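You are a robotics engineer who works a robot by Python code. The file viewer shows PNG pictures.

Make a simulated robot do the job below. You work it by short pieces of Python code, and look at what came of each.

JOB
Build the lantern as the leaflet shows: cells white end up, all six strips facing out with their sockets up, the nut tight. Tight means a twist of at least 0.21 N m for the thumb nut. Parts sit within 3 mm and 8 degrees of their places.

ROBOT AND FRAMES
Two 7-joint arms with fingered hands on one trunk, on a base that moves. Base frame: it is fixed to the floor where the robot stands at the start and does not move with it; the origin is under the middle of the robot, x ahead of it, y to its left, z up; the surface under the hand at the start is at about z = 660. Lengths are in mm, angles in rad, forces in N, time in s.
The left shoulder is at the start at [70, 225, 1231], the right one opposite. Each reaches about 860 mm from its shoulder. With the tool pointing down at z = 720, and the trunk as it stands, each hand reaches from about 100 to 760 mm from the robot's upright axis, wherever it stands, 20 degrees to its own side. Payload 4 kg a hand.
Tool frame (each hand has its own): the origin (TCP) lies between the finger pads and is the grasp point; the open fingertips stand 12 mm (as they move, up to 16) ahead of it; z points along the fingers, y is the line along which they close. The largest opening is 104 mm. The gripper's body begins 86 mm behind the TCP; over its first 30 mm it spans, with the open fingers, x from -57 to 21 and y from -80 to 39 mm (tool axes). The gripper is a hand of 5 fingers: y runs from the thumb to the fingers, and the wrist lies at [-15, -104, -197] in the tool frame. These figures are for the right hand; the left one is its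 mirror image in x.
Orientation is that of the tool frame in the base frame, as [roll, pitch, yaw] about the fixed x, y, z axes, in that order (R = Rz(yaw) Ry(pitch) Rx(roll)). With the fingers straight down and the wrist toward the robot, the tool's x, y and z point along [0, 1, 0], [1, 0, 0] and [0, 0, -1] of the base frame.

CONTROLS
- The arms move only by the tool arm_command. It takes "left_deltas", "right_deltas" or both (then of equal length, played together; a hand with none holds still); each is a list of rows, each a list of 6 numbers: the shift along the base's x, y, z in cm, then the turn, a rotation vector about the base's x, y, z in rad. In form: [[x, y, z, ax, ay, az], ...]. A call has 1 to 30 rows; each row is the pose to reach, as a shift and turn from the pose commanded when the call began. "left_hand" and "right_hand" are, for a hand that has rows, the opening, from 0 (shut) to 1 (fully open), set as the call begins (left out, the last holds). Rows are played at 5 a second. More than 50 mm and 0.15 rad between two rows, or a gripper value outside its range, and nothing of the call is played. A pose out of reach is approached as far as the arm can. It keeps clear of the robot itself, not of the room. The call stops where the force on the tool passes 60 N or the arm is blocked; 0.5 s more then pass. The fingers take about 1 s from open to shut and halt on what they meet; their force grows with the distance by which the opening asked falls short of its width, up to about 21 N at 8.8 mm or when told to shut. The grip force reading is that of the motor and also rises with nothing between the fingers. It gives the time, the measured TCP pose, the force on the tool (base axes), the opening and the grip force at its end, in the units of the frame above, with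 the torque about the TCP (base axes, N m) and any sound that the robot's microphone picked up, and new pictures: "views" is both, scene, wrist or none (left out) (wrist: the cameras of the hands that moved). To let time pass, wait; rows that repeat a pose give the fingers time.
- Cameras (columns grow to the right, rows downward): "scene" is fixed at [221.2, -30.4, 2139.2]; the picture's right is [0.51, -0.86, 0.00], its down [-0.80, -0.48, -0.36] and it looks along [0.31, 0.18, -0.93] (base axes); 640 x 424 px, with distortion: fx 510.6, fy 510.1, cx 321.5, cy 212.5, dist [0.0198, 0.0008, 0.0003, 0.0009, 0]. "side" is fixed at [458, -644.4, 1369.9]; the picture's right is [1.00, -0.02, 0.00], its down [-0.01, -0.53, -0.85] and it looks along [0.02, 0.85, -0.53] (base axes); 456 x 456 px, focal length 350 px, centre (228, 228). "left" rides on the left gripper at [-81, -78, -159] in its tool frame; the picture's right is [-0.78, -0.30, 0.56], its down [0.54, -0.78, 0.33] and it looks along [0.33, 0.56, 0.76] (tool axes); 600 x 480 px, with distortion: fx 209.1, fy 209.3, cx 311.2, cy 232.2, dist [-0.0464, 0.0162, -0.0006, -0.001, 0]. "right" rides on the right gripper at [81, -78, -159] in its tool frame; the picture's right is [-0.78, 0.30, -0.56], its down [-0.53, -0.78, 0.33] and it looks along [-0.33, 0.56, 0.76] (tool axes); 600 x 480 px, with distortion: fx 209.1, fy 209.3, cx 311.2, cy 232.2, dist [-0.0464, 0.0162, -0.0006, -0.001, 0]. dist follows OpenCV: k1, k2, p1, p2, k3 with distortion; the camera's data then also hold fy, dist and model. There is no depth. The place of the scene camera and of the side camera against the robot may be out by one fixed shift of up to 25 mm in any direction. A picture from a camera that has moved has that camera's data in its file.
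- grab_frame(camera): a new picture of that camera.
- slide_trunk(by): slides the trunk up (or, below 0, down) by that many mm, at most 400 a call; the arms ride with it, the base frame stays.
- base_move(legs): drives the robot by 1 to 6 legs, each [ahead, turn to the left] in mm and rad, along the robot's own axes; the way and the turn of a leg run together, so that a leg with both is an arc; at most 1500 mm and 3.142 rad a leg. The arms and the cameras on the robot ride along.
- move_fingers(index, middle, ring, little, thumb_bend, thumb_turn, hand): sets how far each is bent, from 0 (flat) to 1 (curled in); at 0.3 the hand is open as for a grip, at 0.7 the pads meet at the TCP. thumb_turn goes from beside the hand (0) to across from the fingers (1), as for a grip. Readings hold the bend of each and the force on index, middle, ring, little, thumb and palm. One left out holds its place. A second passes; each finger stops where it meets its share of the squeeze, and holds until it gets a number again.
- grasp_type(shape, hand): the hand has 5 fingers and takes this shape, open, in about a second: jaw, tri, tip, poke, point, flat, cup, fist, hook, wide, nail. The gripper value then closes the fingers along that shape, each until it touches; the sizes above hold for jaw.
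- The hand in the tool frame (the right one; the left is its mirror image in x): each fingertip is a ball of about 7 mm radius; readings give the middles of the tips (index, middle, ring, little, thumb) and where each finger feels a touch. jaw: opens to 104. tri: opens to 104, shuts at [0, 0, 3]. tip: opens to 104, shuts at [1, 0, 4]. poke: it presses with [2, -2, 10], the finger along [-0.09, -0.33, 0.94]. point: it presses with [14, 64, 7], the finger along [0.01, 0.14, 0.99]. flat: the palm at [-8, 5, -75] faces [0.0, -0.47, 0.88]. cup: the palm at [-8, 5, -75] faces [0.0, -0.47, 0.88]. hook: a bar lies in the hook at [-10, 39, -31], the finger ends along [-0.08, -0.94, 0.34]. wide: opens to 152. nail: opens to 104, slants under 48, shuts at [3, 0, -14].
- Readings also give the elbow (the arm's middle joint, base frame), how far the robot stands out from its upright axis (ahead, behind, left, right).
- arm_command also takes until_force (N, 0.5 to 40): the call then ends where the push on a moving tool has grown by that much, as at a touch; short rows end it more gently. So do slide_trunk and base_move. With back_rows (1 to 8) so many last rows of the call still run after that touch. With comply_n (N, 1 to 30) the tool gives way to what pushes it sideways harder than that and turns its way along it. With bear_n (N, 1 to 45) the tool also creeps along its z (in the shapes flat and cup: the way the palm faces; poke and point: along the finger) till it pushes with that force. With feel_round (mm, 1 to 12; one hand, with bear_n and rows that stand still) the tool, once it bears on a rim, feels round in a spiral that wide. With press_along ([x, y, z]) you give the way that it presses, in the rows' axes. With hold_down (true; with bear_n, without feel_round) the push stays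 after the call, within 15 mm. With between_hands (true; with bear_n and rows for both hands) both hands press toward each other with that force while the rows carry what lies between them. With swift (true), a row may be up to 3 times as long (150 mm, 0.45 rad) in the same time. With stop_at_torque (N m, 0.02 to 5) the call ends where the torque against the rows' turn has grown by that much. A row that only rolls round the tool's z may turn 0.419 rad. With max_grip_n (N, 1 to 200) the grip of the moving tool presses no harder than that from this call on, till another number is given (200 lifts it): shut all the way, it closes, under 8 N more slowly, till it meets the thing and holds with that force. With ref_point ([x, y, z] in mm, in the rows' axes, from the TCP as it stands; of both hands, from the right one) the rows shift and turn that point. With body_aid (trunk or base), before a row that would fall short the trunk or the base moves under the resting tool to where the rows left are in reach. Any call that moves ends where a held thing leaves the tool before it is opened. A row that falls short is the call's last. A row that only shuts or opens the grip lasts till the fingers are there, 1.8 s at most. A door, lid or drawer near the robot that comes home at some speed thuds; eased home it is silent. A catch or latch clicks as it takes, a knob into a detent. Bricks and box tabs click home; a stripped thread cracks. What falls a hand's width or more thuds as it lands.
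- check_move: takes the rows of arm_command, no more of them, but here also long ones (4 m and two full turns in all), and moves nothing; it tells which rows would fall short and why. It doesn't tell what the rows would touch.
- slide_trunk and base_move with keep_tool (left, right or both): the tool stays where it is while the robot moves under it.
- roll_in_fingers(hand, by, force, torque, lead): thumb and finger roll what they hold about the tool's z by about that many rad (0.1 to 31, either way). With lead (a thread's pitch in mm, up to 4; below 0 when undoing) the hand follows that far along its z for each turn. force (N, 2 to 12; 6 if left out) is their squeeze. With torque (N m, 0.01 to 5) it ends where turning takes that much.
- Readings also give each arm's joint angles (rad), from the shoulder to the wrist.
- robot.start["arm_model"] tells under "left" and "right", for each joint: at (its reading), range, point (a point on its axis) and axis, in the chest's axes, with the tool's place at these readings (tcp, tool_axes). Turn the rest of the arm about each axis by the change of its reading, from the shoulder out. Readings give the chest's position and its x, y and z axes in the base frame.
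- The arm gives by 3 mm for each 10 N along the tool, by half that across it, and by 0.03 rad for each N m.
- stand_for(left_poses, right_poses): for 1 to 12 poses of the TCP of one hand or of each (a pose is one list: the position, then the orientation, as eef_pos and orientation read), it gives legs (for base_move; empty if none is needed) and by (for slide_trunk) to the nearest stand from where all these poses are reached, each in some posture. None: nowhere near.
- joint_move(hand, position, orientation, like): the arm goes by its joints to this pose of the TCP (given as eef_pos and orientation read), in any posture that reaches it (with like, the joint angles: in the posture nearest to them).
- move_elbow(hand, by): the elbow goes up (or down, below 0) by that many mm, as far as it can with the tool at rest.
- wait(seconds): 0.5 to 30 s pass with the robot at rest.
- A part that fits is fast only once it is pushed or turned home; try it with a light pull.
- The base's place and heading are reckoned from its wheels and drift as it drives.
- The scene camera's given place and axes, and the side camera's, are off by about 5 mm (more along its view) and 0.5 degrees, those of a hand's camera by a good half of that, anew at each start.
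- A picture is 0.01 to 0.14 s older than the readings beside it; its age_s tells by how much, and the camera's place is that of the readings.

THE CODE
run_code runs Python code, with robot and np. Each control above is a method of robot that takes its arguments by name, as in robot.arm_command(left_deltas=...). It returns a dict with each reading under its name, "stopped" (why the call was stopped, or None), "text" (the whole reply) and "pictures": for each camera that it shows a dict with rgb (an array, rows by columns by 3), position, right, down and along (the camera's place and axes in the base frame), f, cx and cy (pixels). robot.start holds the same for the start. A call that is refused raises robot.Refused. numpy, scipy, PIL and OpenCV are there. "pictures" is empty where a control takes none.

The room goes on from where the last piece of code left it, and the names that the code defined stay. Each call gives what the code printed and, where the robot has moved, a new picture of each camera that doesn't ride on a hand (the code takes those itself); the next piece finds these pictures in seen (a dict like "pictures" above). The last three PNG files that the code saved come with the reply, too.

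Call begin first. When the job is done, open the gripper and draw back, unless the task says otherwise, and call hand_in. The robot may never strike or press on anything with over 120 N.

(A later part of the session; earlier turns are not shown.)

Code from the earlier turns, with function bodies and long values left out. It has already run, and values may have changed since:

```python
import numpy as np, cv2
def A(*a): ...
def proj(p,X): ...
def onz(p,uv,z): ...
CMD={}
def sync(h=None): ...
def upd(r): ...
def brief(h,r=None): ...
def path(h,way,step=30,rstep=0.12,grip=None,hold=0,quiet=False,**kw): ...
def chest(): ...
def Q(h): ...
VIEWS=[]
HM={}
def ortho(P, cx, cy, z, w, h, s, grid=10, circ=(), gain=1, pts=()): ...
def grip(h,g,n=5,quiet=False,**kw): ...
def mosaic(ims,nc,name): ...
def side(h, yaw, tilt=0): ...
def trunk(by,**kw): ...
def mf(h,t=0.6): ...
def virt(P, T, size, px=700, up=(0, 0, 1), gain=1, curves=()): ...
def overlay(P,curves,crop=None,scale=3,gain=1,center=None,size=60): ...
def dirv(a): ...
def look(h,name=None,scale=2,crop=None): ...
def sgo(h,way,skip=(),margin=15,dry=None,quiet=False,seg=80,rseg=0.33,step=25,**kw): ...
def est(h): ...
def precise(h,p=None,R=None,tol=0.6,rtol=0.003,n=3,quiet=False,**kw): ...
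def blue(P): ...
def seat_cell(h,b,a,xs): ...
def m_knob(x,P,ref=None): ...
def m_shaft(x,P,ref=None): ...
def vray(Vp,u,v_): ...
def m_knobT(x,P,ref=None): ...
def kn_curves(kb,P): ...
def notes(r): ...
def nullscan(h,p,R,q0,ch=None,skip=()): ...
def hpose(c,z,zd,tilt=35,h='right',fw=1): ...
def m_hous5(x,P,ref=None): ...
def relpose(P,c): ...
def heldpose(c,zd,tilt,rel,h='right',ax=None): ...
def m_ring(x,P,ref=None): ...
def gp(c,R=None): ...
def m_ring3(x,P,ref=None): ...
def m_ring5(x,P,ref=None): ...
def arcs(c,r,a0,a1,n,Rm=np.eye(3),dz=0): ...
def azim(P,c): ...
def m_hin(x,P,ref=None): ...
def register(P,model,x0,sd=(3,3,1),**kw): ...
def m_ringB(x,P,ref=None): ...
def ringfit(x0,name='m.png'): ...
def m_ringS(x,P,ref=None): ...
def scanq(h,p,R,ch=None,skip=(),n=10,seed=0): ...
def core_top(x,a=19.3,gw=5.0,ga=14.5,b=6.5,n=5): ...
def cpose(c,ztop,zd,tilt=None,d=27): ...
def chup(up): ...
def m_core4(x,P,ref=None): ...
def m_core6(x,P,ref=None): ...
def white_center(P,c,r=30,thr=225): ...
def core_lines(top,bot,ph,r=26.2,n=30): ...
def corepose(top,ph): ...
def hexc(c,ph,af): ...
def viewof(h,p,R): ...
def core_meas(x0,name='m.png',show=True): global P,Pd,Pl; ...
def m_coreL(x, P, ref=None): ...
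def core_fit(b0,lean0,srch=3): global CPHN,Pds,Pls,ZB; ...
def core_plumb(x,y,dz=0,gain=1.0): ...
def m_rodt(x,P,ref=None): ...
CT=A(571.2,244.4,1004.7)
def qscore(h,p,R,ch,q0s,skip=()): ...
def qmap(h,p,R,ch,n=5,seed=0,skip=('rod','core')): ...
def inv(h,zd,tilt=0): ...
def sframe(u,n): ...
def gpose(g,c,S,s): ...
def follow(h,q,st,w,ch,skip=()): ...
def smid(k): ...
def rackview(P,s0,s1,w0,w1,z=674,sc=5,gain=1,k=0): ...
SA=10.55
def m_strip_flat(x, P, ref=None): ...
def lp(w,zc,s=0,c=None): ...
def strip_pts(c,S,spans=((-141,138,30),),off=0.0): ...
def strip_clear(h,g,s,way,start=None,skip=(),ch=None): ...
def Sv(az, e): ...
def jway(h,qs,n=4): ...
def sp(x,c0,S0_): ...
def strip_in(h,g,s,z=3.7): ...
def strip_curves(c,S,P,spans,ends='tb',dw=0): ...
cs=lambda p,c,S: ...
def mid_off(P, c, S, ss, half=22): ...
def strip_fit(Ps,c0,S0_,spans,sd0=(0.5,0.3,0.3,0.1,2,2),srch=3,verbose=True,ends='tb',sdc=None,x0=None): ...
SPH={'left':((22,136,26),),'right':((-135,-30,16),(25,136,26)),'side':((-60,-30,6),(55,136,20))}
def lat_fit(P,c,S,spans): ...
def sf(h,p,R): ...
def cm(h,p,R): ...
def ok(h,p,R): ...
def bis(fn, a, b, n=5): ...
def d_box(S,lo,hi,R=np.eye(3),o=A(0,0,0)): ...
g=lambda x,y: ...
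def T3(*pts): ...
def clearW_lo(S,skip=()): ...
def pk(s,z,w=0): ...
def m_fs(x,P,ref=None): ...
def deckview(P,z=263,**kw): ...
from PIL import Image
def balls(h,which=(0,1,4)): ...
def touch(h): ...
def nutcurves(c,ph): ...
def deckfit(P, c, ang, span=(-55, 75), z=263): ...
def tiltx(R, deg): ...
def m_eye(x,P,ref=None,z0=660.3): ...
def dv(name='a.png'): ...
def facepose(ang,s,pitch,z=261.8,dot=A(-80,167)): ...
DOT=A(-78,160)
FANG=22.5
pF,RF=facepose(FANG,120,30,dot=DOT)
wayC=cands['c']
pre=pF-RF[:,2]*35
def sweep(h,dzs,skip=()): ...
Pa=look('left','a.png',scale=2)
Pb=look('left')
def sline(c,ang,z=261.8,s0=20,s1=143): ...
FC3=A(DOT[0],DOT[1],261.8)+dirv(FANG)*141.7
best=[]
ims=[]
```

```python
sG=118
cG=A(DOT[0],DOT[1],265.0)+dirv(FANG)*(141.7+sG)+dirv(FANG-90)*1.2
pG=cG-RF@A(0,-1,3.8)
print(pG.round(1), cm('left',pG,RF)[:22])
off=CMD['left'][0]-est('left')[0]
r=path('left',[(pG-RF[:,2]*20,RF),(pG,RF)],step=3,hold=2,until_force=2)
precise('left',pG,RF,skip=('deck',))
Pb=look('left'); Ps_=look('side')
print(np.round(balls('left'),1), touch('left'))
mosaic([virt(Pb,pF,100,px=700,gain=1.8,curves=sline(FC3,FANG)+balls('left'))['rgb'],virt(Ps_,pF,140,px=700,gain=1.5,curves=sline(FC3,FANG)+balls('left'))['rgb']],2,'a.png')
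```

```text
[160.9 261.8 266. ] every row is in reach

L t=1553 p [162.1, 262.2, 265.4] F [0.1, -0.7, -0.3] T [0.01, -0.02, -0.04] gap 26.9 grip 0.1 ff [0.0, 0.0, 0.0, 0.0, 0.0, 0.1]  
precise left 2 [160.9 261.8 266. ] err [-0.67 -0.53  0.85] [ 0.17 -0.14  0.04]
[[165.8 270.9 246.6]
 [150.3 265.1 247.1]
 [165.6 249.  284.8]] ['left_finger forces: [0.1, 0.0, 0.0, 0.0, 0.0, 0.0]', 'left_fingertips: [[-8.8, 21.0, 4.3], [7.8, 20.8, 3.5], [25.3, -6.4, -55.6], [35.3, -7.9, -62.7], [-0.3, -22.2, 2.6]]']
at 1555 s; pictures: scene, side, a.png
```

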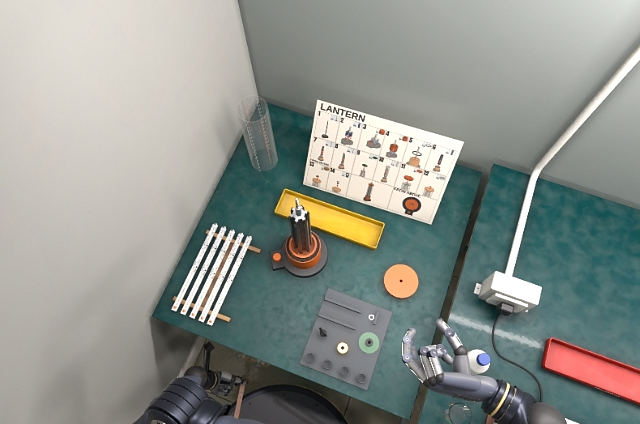

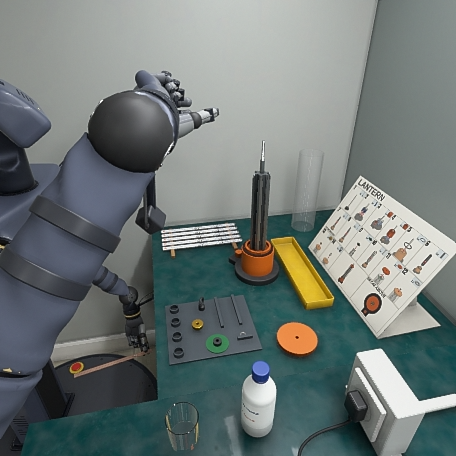

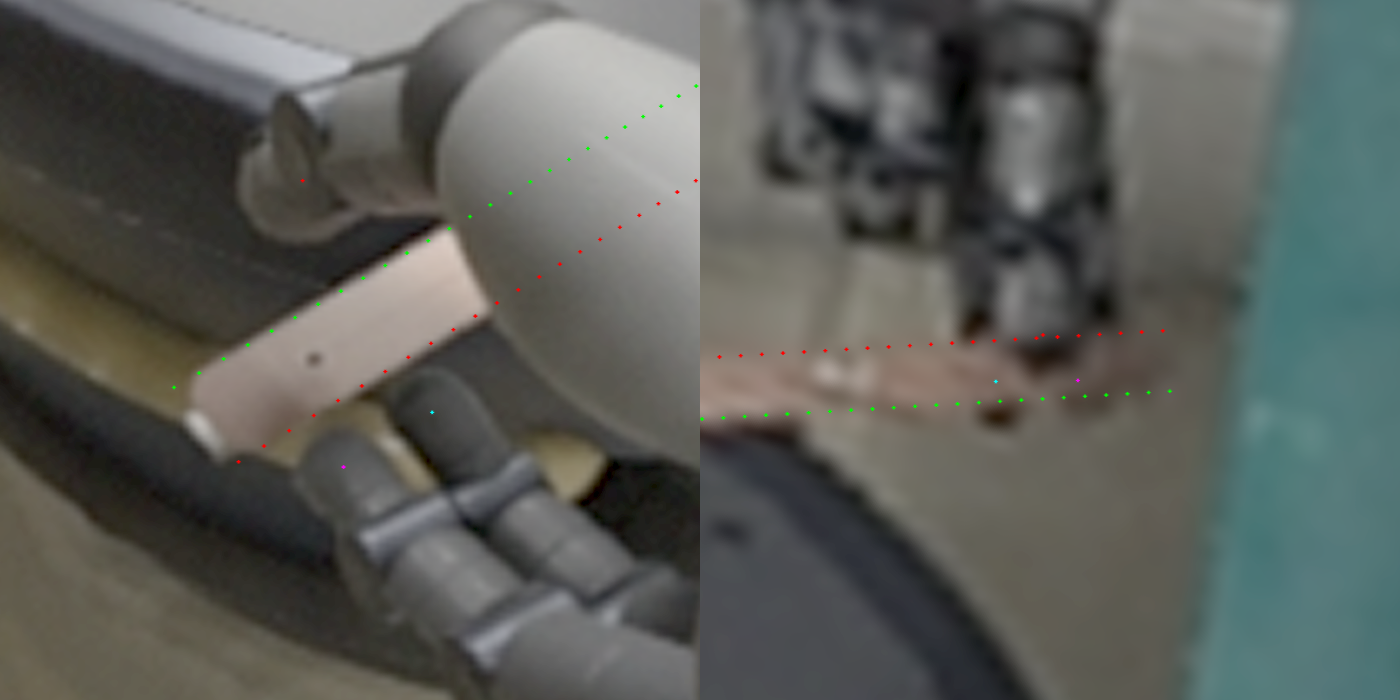

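```python
pe,Re=CMD['left']; path('left',[(pe+A(0,0,-0.8),Re)],hold=1,quiet=True)
grip('left',0.13,n=5,max_grip_n=5)
Pb=look('left'); a=virt(Pb,pF,100,px=700,gain=1.8,curves=sline(FC3,FANG)+balls('left'))['rgb']
print(np.round(balls('left'),1))
r=grip('left',0.0,n=8,max_grip_n=5); print(touch('left'), mf('left'))
Pb=look('left'); Ps_=look('side')
mosaic([a,virt(Pb,pF,100,px=700,gain=1.8,curves=sline(FC3,FANG)+balls('left'))['rgb']],2,'a.png')
Image.fromarray(virt(Ps_,FC3,(340,150),px=1100,gain=1.5,curves=sline(FC3,FANG,s0=-141))['rgb']).save('b.png')
```

```text
L t=1557 p [160.1, 260.9, 265.6] F [0.2, 0.0, -0.4] T [0.03, -0.02, 0.02] gap 12.4 grip 0.1 ff [0.0, 0.1, 0.1, 0.0, 0.1, 0.0]  
[[167.1 267.8 251.7]
 [150.9 261.6 250.9]
 [163.6 251.8 277.1]]
L t=1560 p [160.1, 260.9, 265.7] F [0.3, -0.3, -1.0] T [-0.03, -0.01, 0.01] gap 0.0 grip 5.1 ff [3.4, 2.8, 0.0, 0.0, 6.2, 0.0]  
['left_finger forces: [3.4, 2.8, 0.0, 0.0, 6.2, 0.0]', 'left_fingertips: [[-9.7, 5.2, 4.3], [9.2, 6.0, 4.8], [24.8, -5.5, -64.5], [35.9, -6.1, -69.6], [0.2, -7.2, 2.6]]', 'left_touch: [[-9.2, 0.2, 4.1], [10.0, 0.2, 3.1], -, -, [-0.1, -1.3, 3.6]]'] [-0.2   0.3   0.47]
at 1560 s; pictures: scene, side, a.png, b.png
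```

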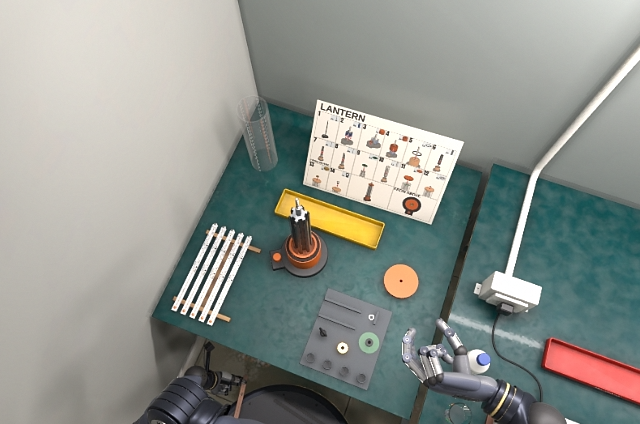

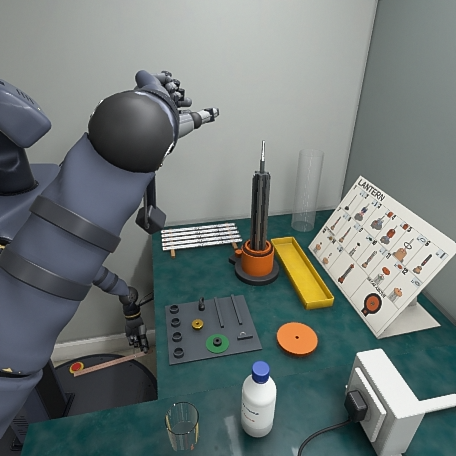

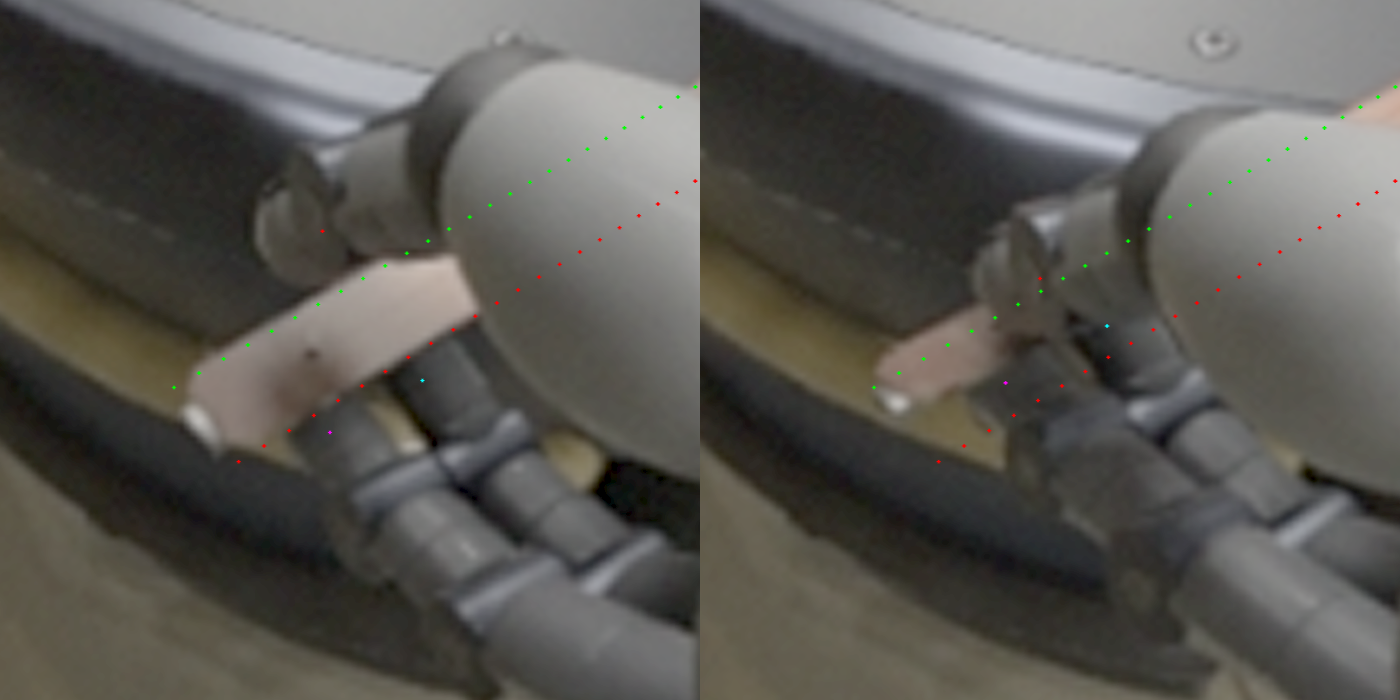

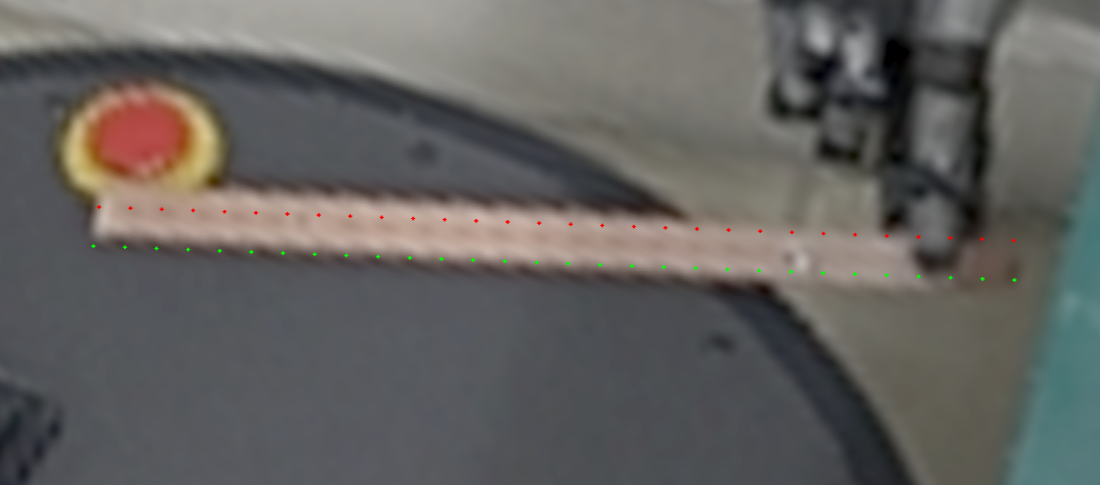

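```python
pe,Re=CMD['left']; path('left',[(pe+A(0,0,10),Re)],step=2,hold=3)
upd(robot.wait(seconds=3)); print(touch('left'))
def held(h,g,s,Ps,spans,c0=None,S0=None,sd0=(2,2,2,2,4,4),ends='tb',show=None,srch=4):
    if c0 is None: c0,S0=strip_in(h,g,s)
    c,S,offs=strip_fit(Ps,c0,S0,spans,sd0=sd0,srch=srch,ends=ends)
    pe,Re=est(h); cl=Re.T@(c-pe); Sl=Re.T@S
    sp_=-cl[0]/Sl[0,0]; pin=cl+Sl[:,0]*sp_
    print('pinch at s=%.1f, tool y,z'%sp_,pin[1:].round(1),'u in tool',Sl[:,0].round(3),'n',Sl[:,2].round(2))
    return c,S
print(SPH)
Pb=look('left'); Ps_=look('side')
spans={'left':[(126,137),(-100,0)],'side':[(-138,95)]}
c0,S0_=strip_in('left','L_face',118)
mosaic([overlay(Pb,strip_curves(c0,S0_,Pb,spans['left']),center=c0+S0_[:,0]*60,size=110,scale=3.2,gain=1.6),overlay(Ps_,strip_curves(c0,S0_,Ps_,spans['side']),center=c0,size=50,scale=7.04,gain=1.4)],2,'a.png')
```

```text
L t=1562 p [161.7, 261.5, 275.5] F [0.8, 0.2, -0.5] T [0.01, 0.03, -0.01] gap 0.0 grip 5.3 ff [3.2, 2.8, 0.0, 0.1, 6.1, 0.1]  
['left_finger forces: [3.2, 2.8, 0.0, 0.1, 6.1, 0.1]', 'left_fingertips: [[-9.7, 5.2, 4.3], [9.2, 6.0, 4.8], [24.8, -5.5, -64.5], [35.9, -6.1, -69.6], [0.2, -7.2, 2.6]]', 'left_touch: [[-9.2, -0.6, 4.5], [8.7, 1.2, 3.4], -, -, [-0.4, -2.0, 3.8]]']
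{'left': ((22, 136, 26),), 'right': ((-135, -30, 16), (25, 136, 26)), 'side': ((-60, -30, 6), (55, 136, 20))}
Traceback (most recent call last):
  File "code265", line 15, in <module>
    mosaic([overlay(Pb,strip_curves(c0,S0_,Pb,spans['left']),center=c0+S0_[:,0]*60,size=110,scale=3.2,gain=1.6),overlay(Ps_,strip_curves(c0,S0_,Ps_,spans['side']),center=c0,size=50,scale=7.04,gain=1.4)],2,'a.png')
                       ~~~~~~~~~~~~^^^^^^^^^^^^^^^^^^^^^^^^^
  File "code178", line 6, in strip_curves
    for a,b,n in spans: out.append(c+np.linspace(a,b,n)[:,None]*S[:,0]+sg*(HW+dw)*S[:,1]+off*S[:,2])
        ^^^^^
ValueError: not enough values to unpack (expected 3, got 2)
at 1565 s; pictures: scene, side
```

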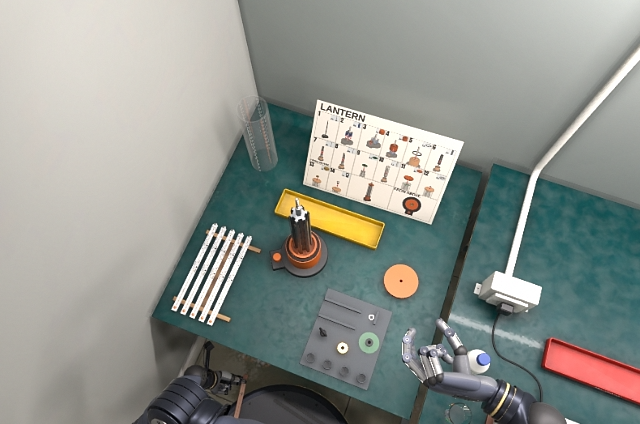

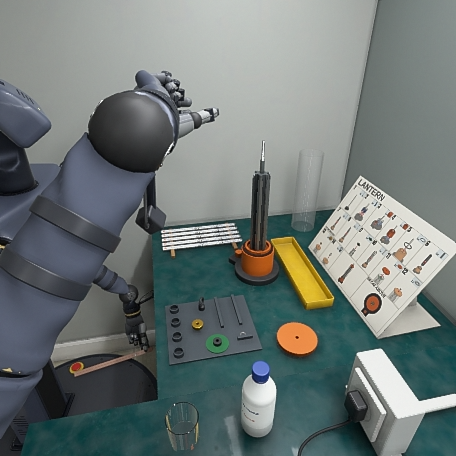

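```python
spans={'left':((127,137,6),(-100,0,14)),'side':((-138,95,30),)}
mosaic([overlay(Pb,strip_curves(c0,S0_,Pb,spans['left']),center=c0+S0_[:,0]*90,size=60,scale=5.87,gain=1.6),overlay(Ps_,strip_curves(c0,S0_,Ps_,spans['side']),center=c0,size=50,scale=7.04,gain=1.4)],2,'a.png')
```

```text
at 1565 s; pictures: a.png
```

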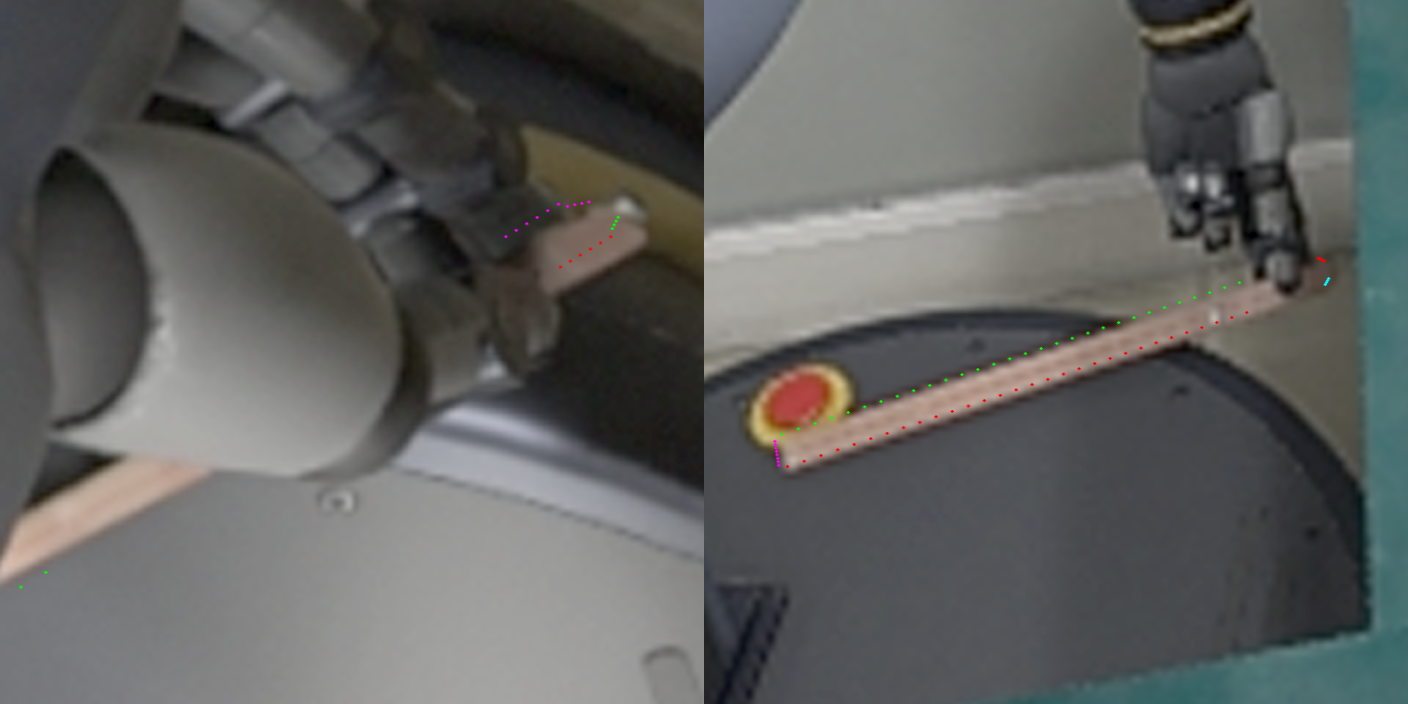

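```python
spans={'left':((129,137,6),(-10,35,12)),'side':((-138,95,30),)}
c1=c0+S0_[:,1]*3-S0_[:,2]*1
def fitshow(h,g,s,Ps,spans,c0,S0,name='a.png',**kw):
    c,S=held(h,g,s,Ps,spans,c0,S0,**kw)
    ims=[]
    for P in Ps:
        sz=60 if P['h']!='side' else 50
        ims.append(overlay(P,strip_curves(c,S,P,spans[P['h']])+balls(h),center=c+S[:,0]*(s*0.75 if P['h']==h else 0),size=sz,scale=350/sz,gain=1.6))
    mosaic(ims,2,name); return c,S
c1,S1_=fitshow('left','L_face',118,[Pb,Ps_],spans,c1,S0_,ends='t')
```

```text
fit [  3.98  -0.81   5.21 -14.13   2.39   1.18  -1.84   0.31  -0.07  -0.4 ] n 101 med px 0.03
pinch at s=114.1, tool y,z [-0.8  7.6] u in tool [-0.999 -0.044  0.015] n [-0.04  0.97  0.24]
at 1565 s; pictures: a.png
```

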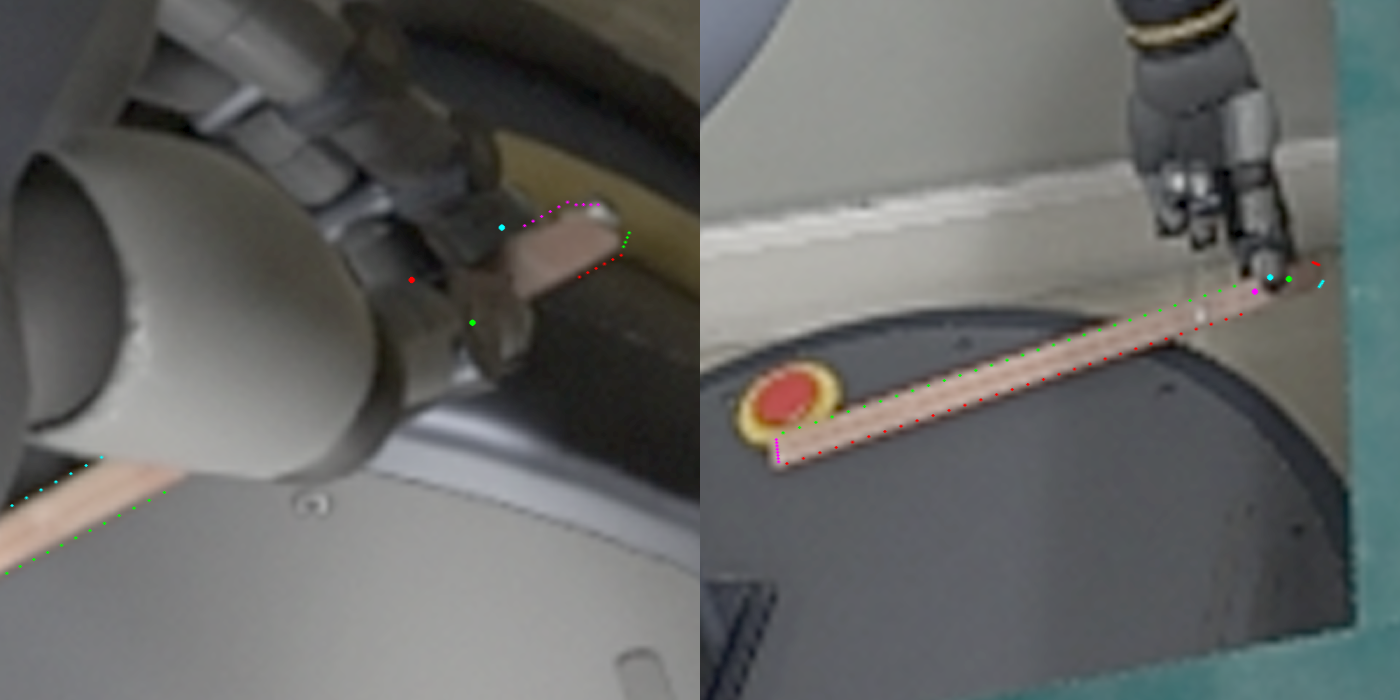

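```python
_,R15=facepose(FANG,118,15,dot=DOT)
pe,Re=CMD['left']; piv=pe+Re@A(0,-1,7.6); print(piv.round(1))
p15=piv-R15@A(0,-1,7.6)
sgo('left',[(p15,R15),(p15+A(0,0,-10),R15)],skip=('deck','leg'),dry=(Q('left'),CMD['left'],None))
print(cm('left',p15+A(0,0,-11)+R15[:,2]*5,R15)[:250])
```

```text
[163.7 255.2 272.3]
dry [161. 262. 263.] (25.4, 'leg') 0.0 elbow moves [] [-0.39  0.32  0.04  0.82  1.6  -0.86  0.71] elbow [-32. 329. 692.] arm/body 63 130
every row is in reach
left fingertips at the last pose, as now bent (base frame): [[173.0, 259.0, 256.0], [156.0, 252.0, 255.0], [117.0, 304.0, 285.0], [105.0, 304.0, 286.0], [165.0, 253.0, 268.0]]
at 1565 s; pictures: scene, side
```

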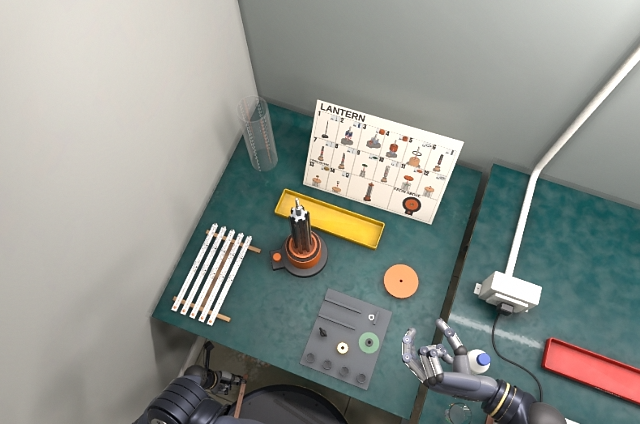

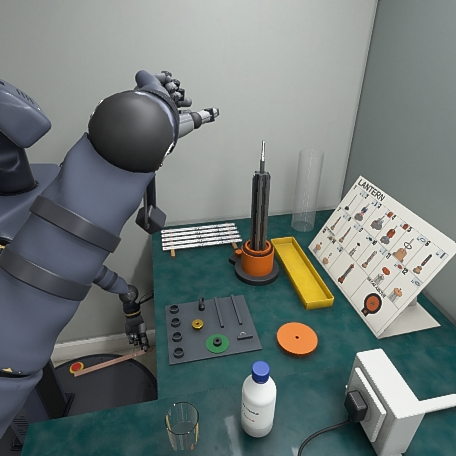

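```python
p15=p15+dirv(FANG+90)*3
sgo('left',[(p15,R15)],skip=('deck',),step=6,seg=40,rseg=0.1)
print(touch('left'))
pe,Re=CMD['left']; piv=est('left')[0]+est('left')[1]@A(0,-1,7.6); print(piv.round(1))
r=path('left',[(pe+A(0,0,262.6-piv[2]),Re)],step=1.5,hold=3,until_force=2); print(mf('left'))
grip('left',0.09,n=6)
Pb=look('left'); Ps_=look('side')
print(np.round(balls('left'),1))
mosaic([virt(Pb,pF,100,px=700,gain=1.8,curves=sline(FC3,FANG)+balls('left'))['rgb'],virt(Ps_,pF+A(-60,-25,0),240,px=700,gain=1.5,curves=sline(FC3,FANG,s0=-100)+balls('left'))['rgb']],2,'a.png')
```

```text
L t=1567 p [160.6, 264.8, 274.5] F [0.1, 0.3, -0.6] T [0.02, -0.01, -0.02] gap 0.0 grip 4.8 ff [3.4, 3.0, 0.1, 0.1, 6.4, 0.0]  
  q [-0.442  0.321  0.065  0.913  1.559 -0.871  0.757] elbow [-44.4, 332.0, 698.8] out [461.0, 270.0, 468.0, 579.0] chest z 989.2 clear (np.float64(20.58515760210515), 'deck')
['left_finger forces: [3.4, 3.0, 0.1, 0.1, 6.4, 0.0]', 'left_fingertips: [[-9.7, 5.2, 4.3], [9.2, 6.0, 4.8], [24.5, -4.6, -63.3], [35.9, -6.1, -69.6], [0.2, -7.2, 2.6]]', 'left_touch: [[-8.6, 0.0, 3.9], [8.7, 0.6, 3.7], -, -, [0.1, -1.9, 3.9]]']
[162.7 257.7 273.4]
L t=1569 p [160.6, 264.5, 263.4] F [-0.3, 0.5, -0.9] T [-0.05, 0.0, -0.01] gap 0.0 grip 4.9 ff [3.8, 2.4, 0.0, 0.1, 6.2, 0.1]  
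[ 0.08 -0.09  0.13]
L t=1572 p [160.5, 264.6, 263.5] F [0.1, 0.7, -0.7] T [0.01, 0.02, 0.0] gap 7.1 grip 0.1 ff [0.1, 0.0, 0.0, 0.0, 0.0, 0.0]  
[[169.2 265.9 250.5]
 [152.5 260.5 251.2]
 [162.2 257.7 275.4]]
at 1572 s; pictures: scene, side, a.png
```

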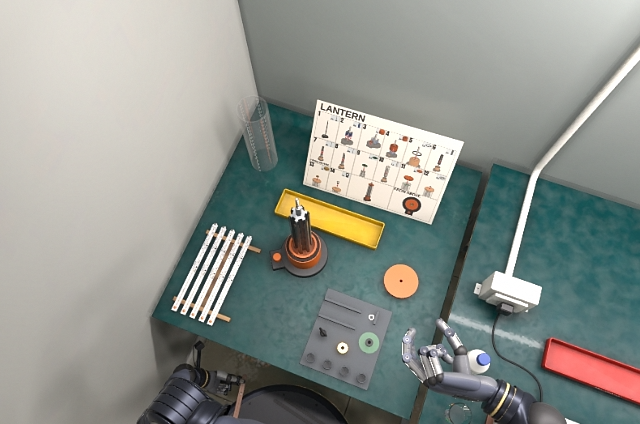

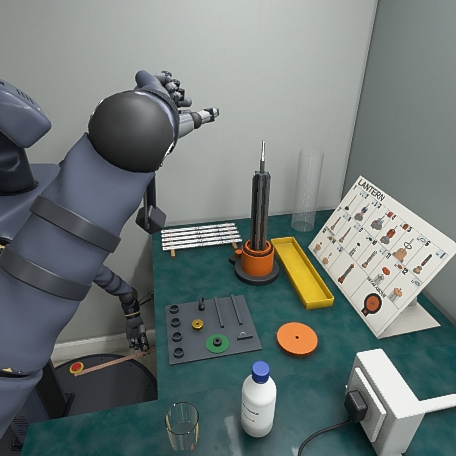

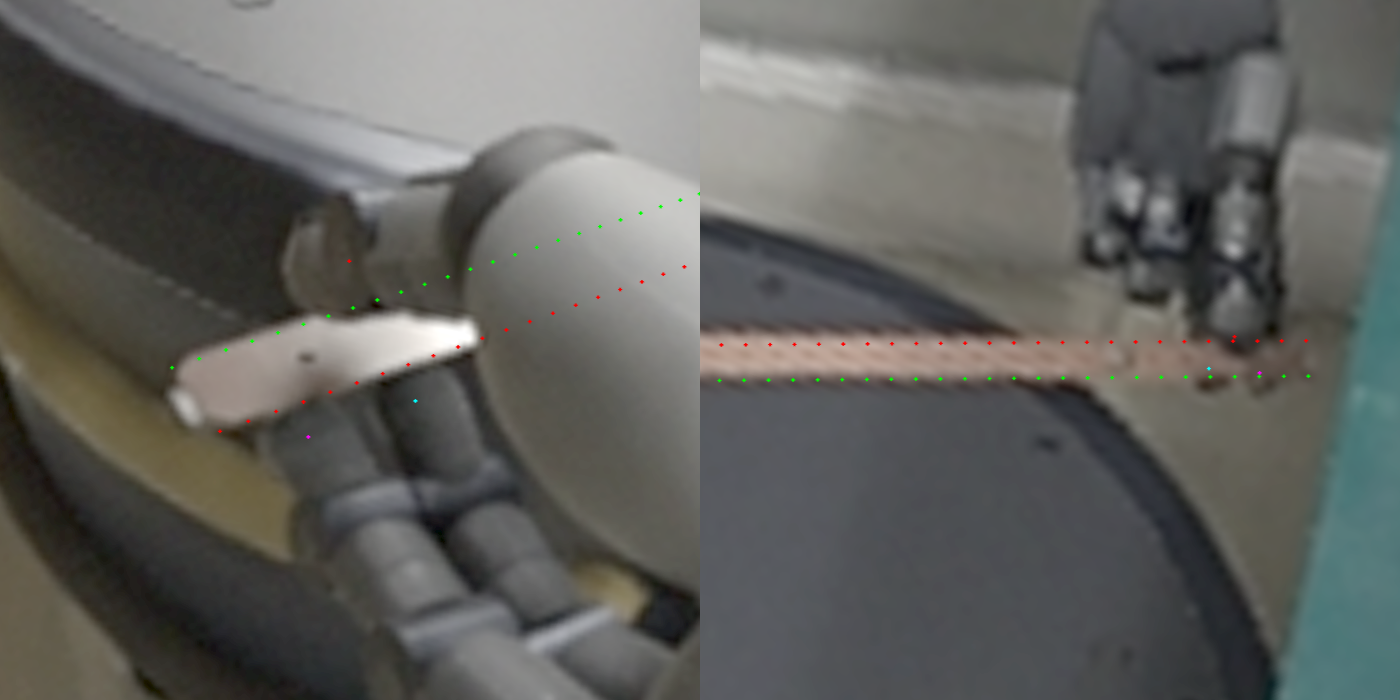

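```python
pe,Re=CMD['left']; tg=est('left')[0]+dirv(FANG-90)*2.6+dirv(FANG)*1.0
precise('left',tg,R15,skip=('deck',))
print(np.round(balls('left'),1))
r=grip('left',0.0,n=8,max_grip_n=6); print(touch('left'), mf('left'))
pe,Re=CMD['left']; path('left',[(pe+A(0,0,12),Re)],step=2,hold=3)
Pb=look('left'); Ps_=look('side')
c0,S0_=strip_in('left','L_face',117); c0=c0-S0_[:,2]*0.8
spans={'left':((129,137,6),(-10,35,12)),'side':((-138,95,30),)}
mosaic([overlay(Pb,strip_curves(c0,S0_,Pb,spans['left']),center=c0+S0_[:,0]*90,size=60,scale=5.87,gain=1.6),overlay(Ps_,strip_curves(c0,S0_,Ps_,spans['side']),center=c0,size=50,scale=7.04,gain=1.4)],2,'a.png')
```

```text
precise left 2 [162.1 262.6 263.6] err [ 0.16 -0.25  0.53] [-0.08  0.38  0.07]
[[171.2 263.6 250.9]
 [154.5 258.2 251.9]
 [164.3 255.5 275.9]]
L t=1577 p [162.5, 262.5, 264.0] F [-0.2, -0.2, 0.7] T [0.0, 0.0, 0.03] gap 0.1 grip 6.4 ff [3.8, 1.9, 0.0, 0.0, 5.7, 0.0]  
['left_finger forces: [3.8, 1.9, 0.0, 0.0, 5.7, 0.0]', 'left_fingertips: [[-8.6, 6.4, 4.8], [8.3, 7.4, 3.4], [24.9, -4.0, -64.8], [37.2, -6.3, -70.1], [-0.2, -7.3, 2.3]]', 'left_touch: [[-8.9, 1.9, 4.2], [8.6, 1.2, 3.2], -, -, [0.5, -0.9, 3.8]]'] [-0.02 -0.18  0.  ]
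L t=1579 p [161.9, 262.7, 276.4] F [-0.4, -0.3, 0.7] T [0.04, 0.03, -0.02] gap 0.1 grip 6.0 ff [3.5, 2.5, 0.0, 0.0, 6.0, 0.1]
at 1579 s; pictures: scene, side, a.png
```

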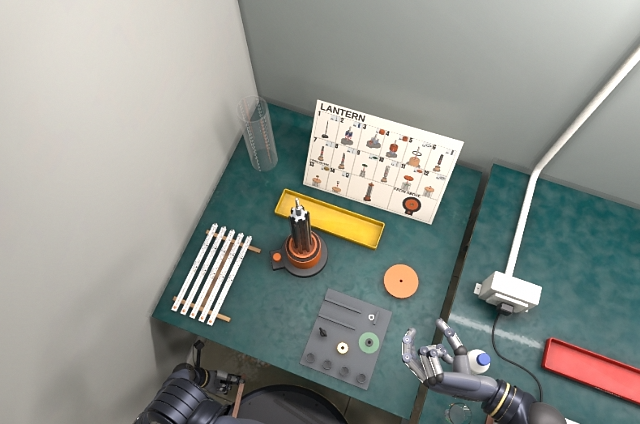

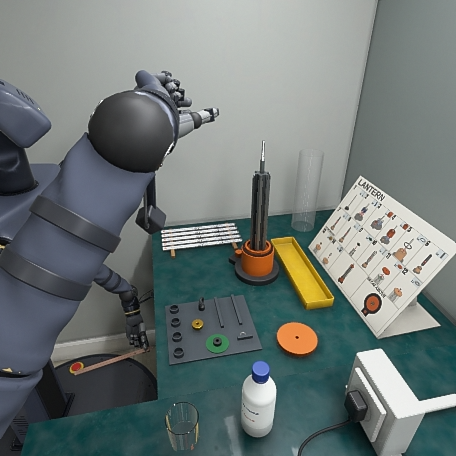

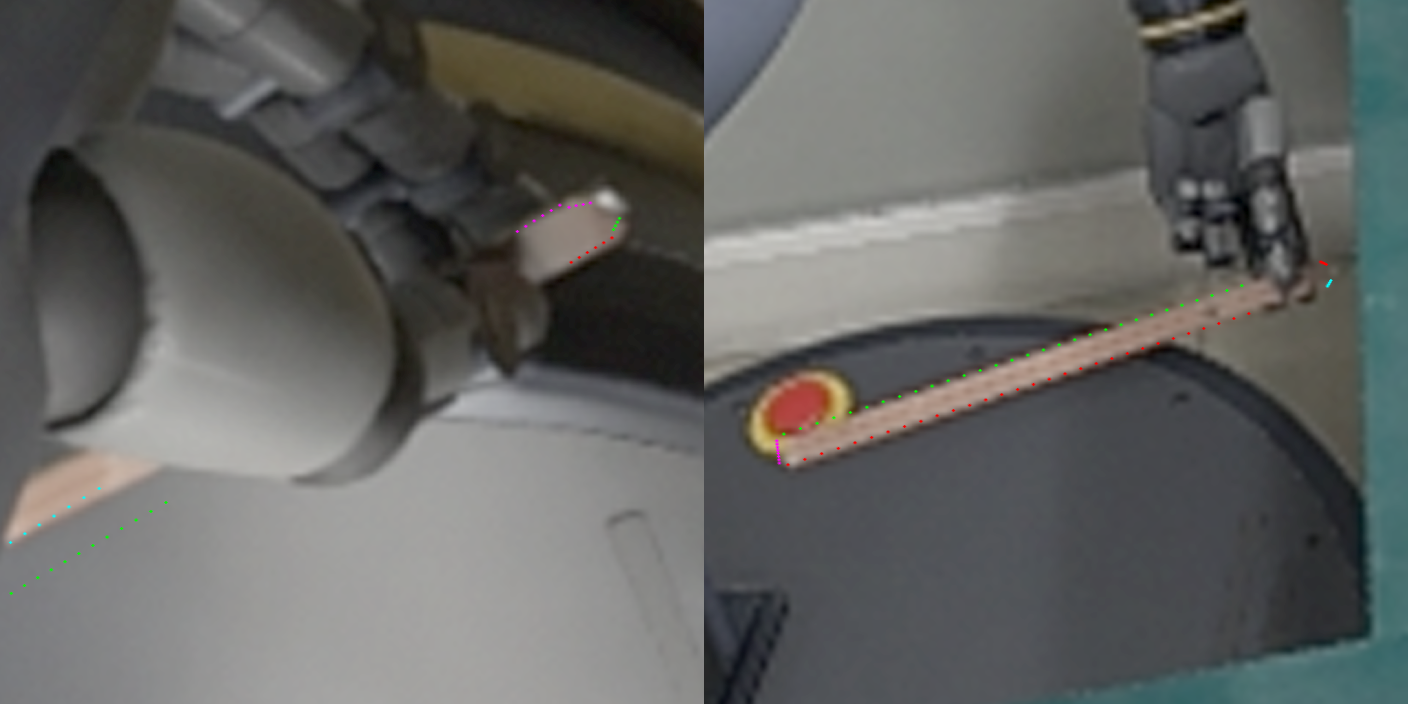

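```python
grip('left',0.0,n=4,max_grip_n=8)
pe,Re=CMD['left']
sgo('left',[(pe+A(0,0,35),R15),(pe+A(-5,0,62),RF)],skip=('deck',),step=6,seg=40,rseg=0.12)
r=trunk(40); sync('left'); sync('right')
print(touch('left'))
Pb=look('left'); Ps_=look('side')
c0,S0_=strip_in('left','L_face',117)
mosaic([overlay(Pb,strip_curves(c0,S0_,Pb,spans['left']),center=c0+S0_[:,0]*90,size=60,scale=5.87,gain=1.6),overlay(Ps_,strip_curves(c0,S0_,Ps_,spans['side']),center=c0,size=50,scale=7.04,gain=1.4)],2,'a.png')
```

```text
L t=1580 p [162.1, 262.6, 276.4] F [-0.8, 0.1, 0.0] T [0.02, -0.01, -0.01] gap 0.1 grip 7.9 ff [4.7, 3.3, 0.0, 0.0, 7.9, 0.0]  
L t=1585 p [157.2, 263.3, 338.0] F [-0.1, 0.3, 0.1] T [0.03, -0.02, 0.01] gap 0.1 grip 8.3 ff [3.7, 4.5, 0.0, 0.0, 8.0, 0.0]  
  q [-0.724  0.284  0.14   1.557  0.937 -0.871  1.436] elbow [-122.7, 321.0, 739.7] out [461.0, 270.0, 430.0, 579.0] chest z 986.9 clear (np.float64(41.65970604278435), 'apron')
trunk [0.2, -0.7, 1028.2] None
['left_finger forces: [3.7, 4.5, 0.0, 0.0, 8.0, 0.0]', 'left_fingertips: [[-9.1, 6.6, 4.2], [7.9, 7.1, 4.6], [24.9, -4.0, -64.8], [37.4, -5.7, -69.9], [-0.1, -6.2, 3.4]]', 'left_touch: [[-9.6, 0.8, 3.5], [9.4, 2.6, 1.9], -, -, [-0.5, -0.9, 4.0]]']
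at 1586 s; pictures: scene, side, a.png
```

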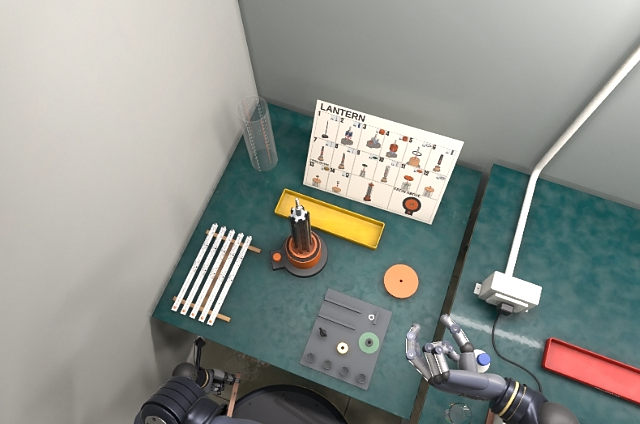

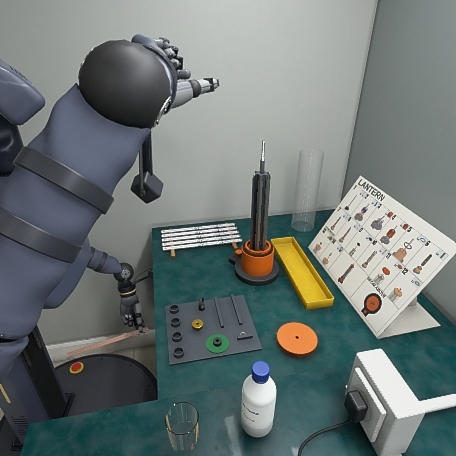

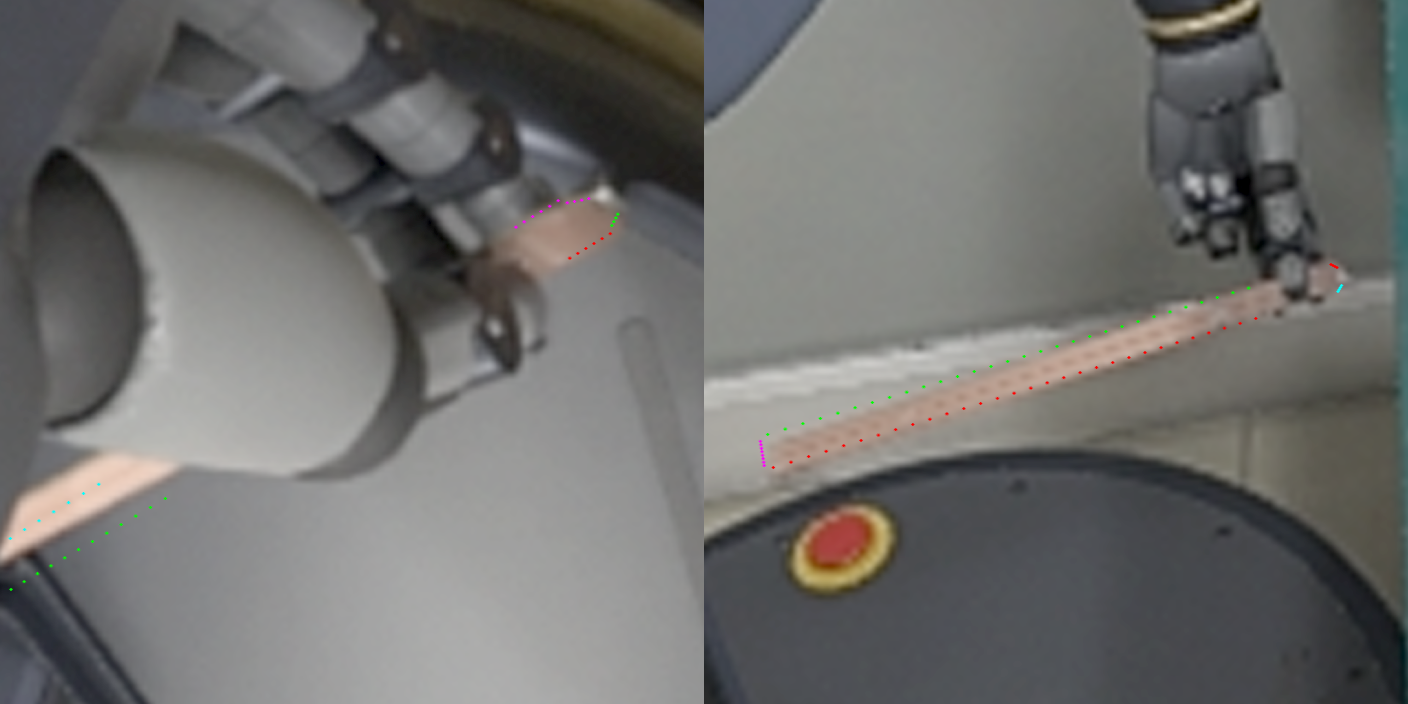

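```python
sgo('left',[(A(100,262,362),RF)],skip=('deck',),step=8,seg=40)
print(sweep('left',np.arange(0,380,45)))
r=trunk(170); sync('left'); sync('right'); print(touch('left'))
r=trunk(1400-chest()[0][2]); sync('left'); sync('right'); print(touch('left'))
def slotS(az): return sframe(A(0,0,1),dirv(az))
def slotc(az,zb,r=19.5,t=0): return A(CT[0],CT[1],zb+141.7)+dirv(az)*r+dirv(az+90)*t
wayUp=[wayC[2],wayC[1],wayC[0]]
res=sgo('left',wayUp,skip=('eye',),dry=(Q('left'),CMD['left'],None),seg=60); print(strip_clear('left','L_face',117,wayUp))
pI,RI=gpose('L_face',slotc(46,1020,r=32),slotS(46),117); print(pI.round(),np.abs(RI-side('left',-44,0)).max())
wayI=[(A(470,250,1080),side('left',-48,20)),(A(535,305,1230),side('left',-44,0)),(A(570,295,1278),RI),(pI,RI)]
for n in range(1,5): sgo('left',wayI[:n],skip=('eye',),dry=(res[0],res[1],None),seg=60)
print(strip_clear('left','L_face',117,wayI[:3],start=res[1]))
```

```text
L t=1589 p [100.1, 261.9, 363.0] F [-0.2, -0.2, 0.3] T [0.01, -0.04, -0.02] gap 0.1 grip 8.2 ff [3.3, 4.1, 0.0, 0.1, 7.3, 0.0]  
  q [-0.806  0.251  0.148  1.489  1.012 -0.766  1.281] elbow [-145.5, 309.9, 791.7] out [461.0, 270.0, 427.0, 579.0] chest z 1028.2 clear (np.float64(71.44305716647172), 'apron')
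[(0, (71.1, 'apron')), (45, (60.5, 'slab')), (90, (43.0, 'slab')), (135, (42.6, 'slab')), (180, (46.8, 'slab')), (225, (72.0, 'slab')), (270, (92.1, 'lwall')), (315, (92.1, 'lwall')), (360, (92.1, 'lwall'))]
trunk [-0.0, -0.9, 1196.1] None
['left_finger forces: [3.3, 4.1, 0.0, 0.1, 7.3, 0.0]', 'left_fingertips: [[-8.7, 6.1, 5.1], [10.5, 6.7, 3.0], [24.9, -4.0, -64.8], [37.4, -5.7, -69.9], [-0.1, -6.2, 3.4]]', 'left_touch: [[-9.3, 1.3, 4.5], [9.6, 2.0, 3.4], -, -, [-0.3, 0.2, 4.2]]']
trunk [1.2, 0.2, 1400.6] None
['left_finger forces: [3.3, 4.1, 0.0, 0.1, 7.3, 0.0]', 'left_fingertips: [[-8.7, 6.1, 5.1], [10.5, 6.7, 3.0], [24.9, -4.0, -64.8], [37.4, -5.7, -69.9], [-0.1, -6.2, 3.4]]', 'left_touch: [[-9.3, 1.3, 4.5], [9.6, 2.0, 3.4], -, -, [-0.3, 0.2, 4.2]]']
dry [420. 190. 940.] (93.4, 'slab') 0 elbow moves [] [-0.46  0.17 -0.1   2.05 -0.09 -0.68  1.2 ] elbow [ -55.  278. 1100.] arm/body 104 69
(64.9, 'column')
[ 591.  270. 1279.] 1.1102230246251565e-16
dry [ 470.  250. 1080.] (59.2, 'lwall') 0 elbow moves [] [-0.46  0.44  0.07  2.14  0.4  -0.37  1.38] elbow [ -42.  366. 1124.] arm/body 59 157
dry [ 535.  305. 1230.] (59.2, 'lwall') 0 elbow moves [-7] [-0.2   0.44  0.25  2.14  0.71 -0.42  1.39] elbow [  30.  369. 1106.] arm/body 69 169
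dry [ 570.  295. 1278.] (59.2, 'lwall') 0 elbow moves [-7] [ 0.    0.4   0.23  2.14  0.62 -0.62  1.46] elbow [  92.  359. 1099.] arm/body 90 159
dry [ 591.  270. 1279.] (59.2, 'lwall') 0 elbow moves [-7] [ 0.09  0.33  0.16  2.11  0.52 -0.65  1.46] elbow [ 117.  334. 1092.] arm/body 118 136
(16.7, 'core')
at 1595 s; pictures: scene, side
```

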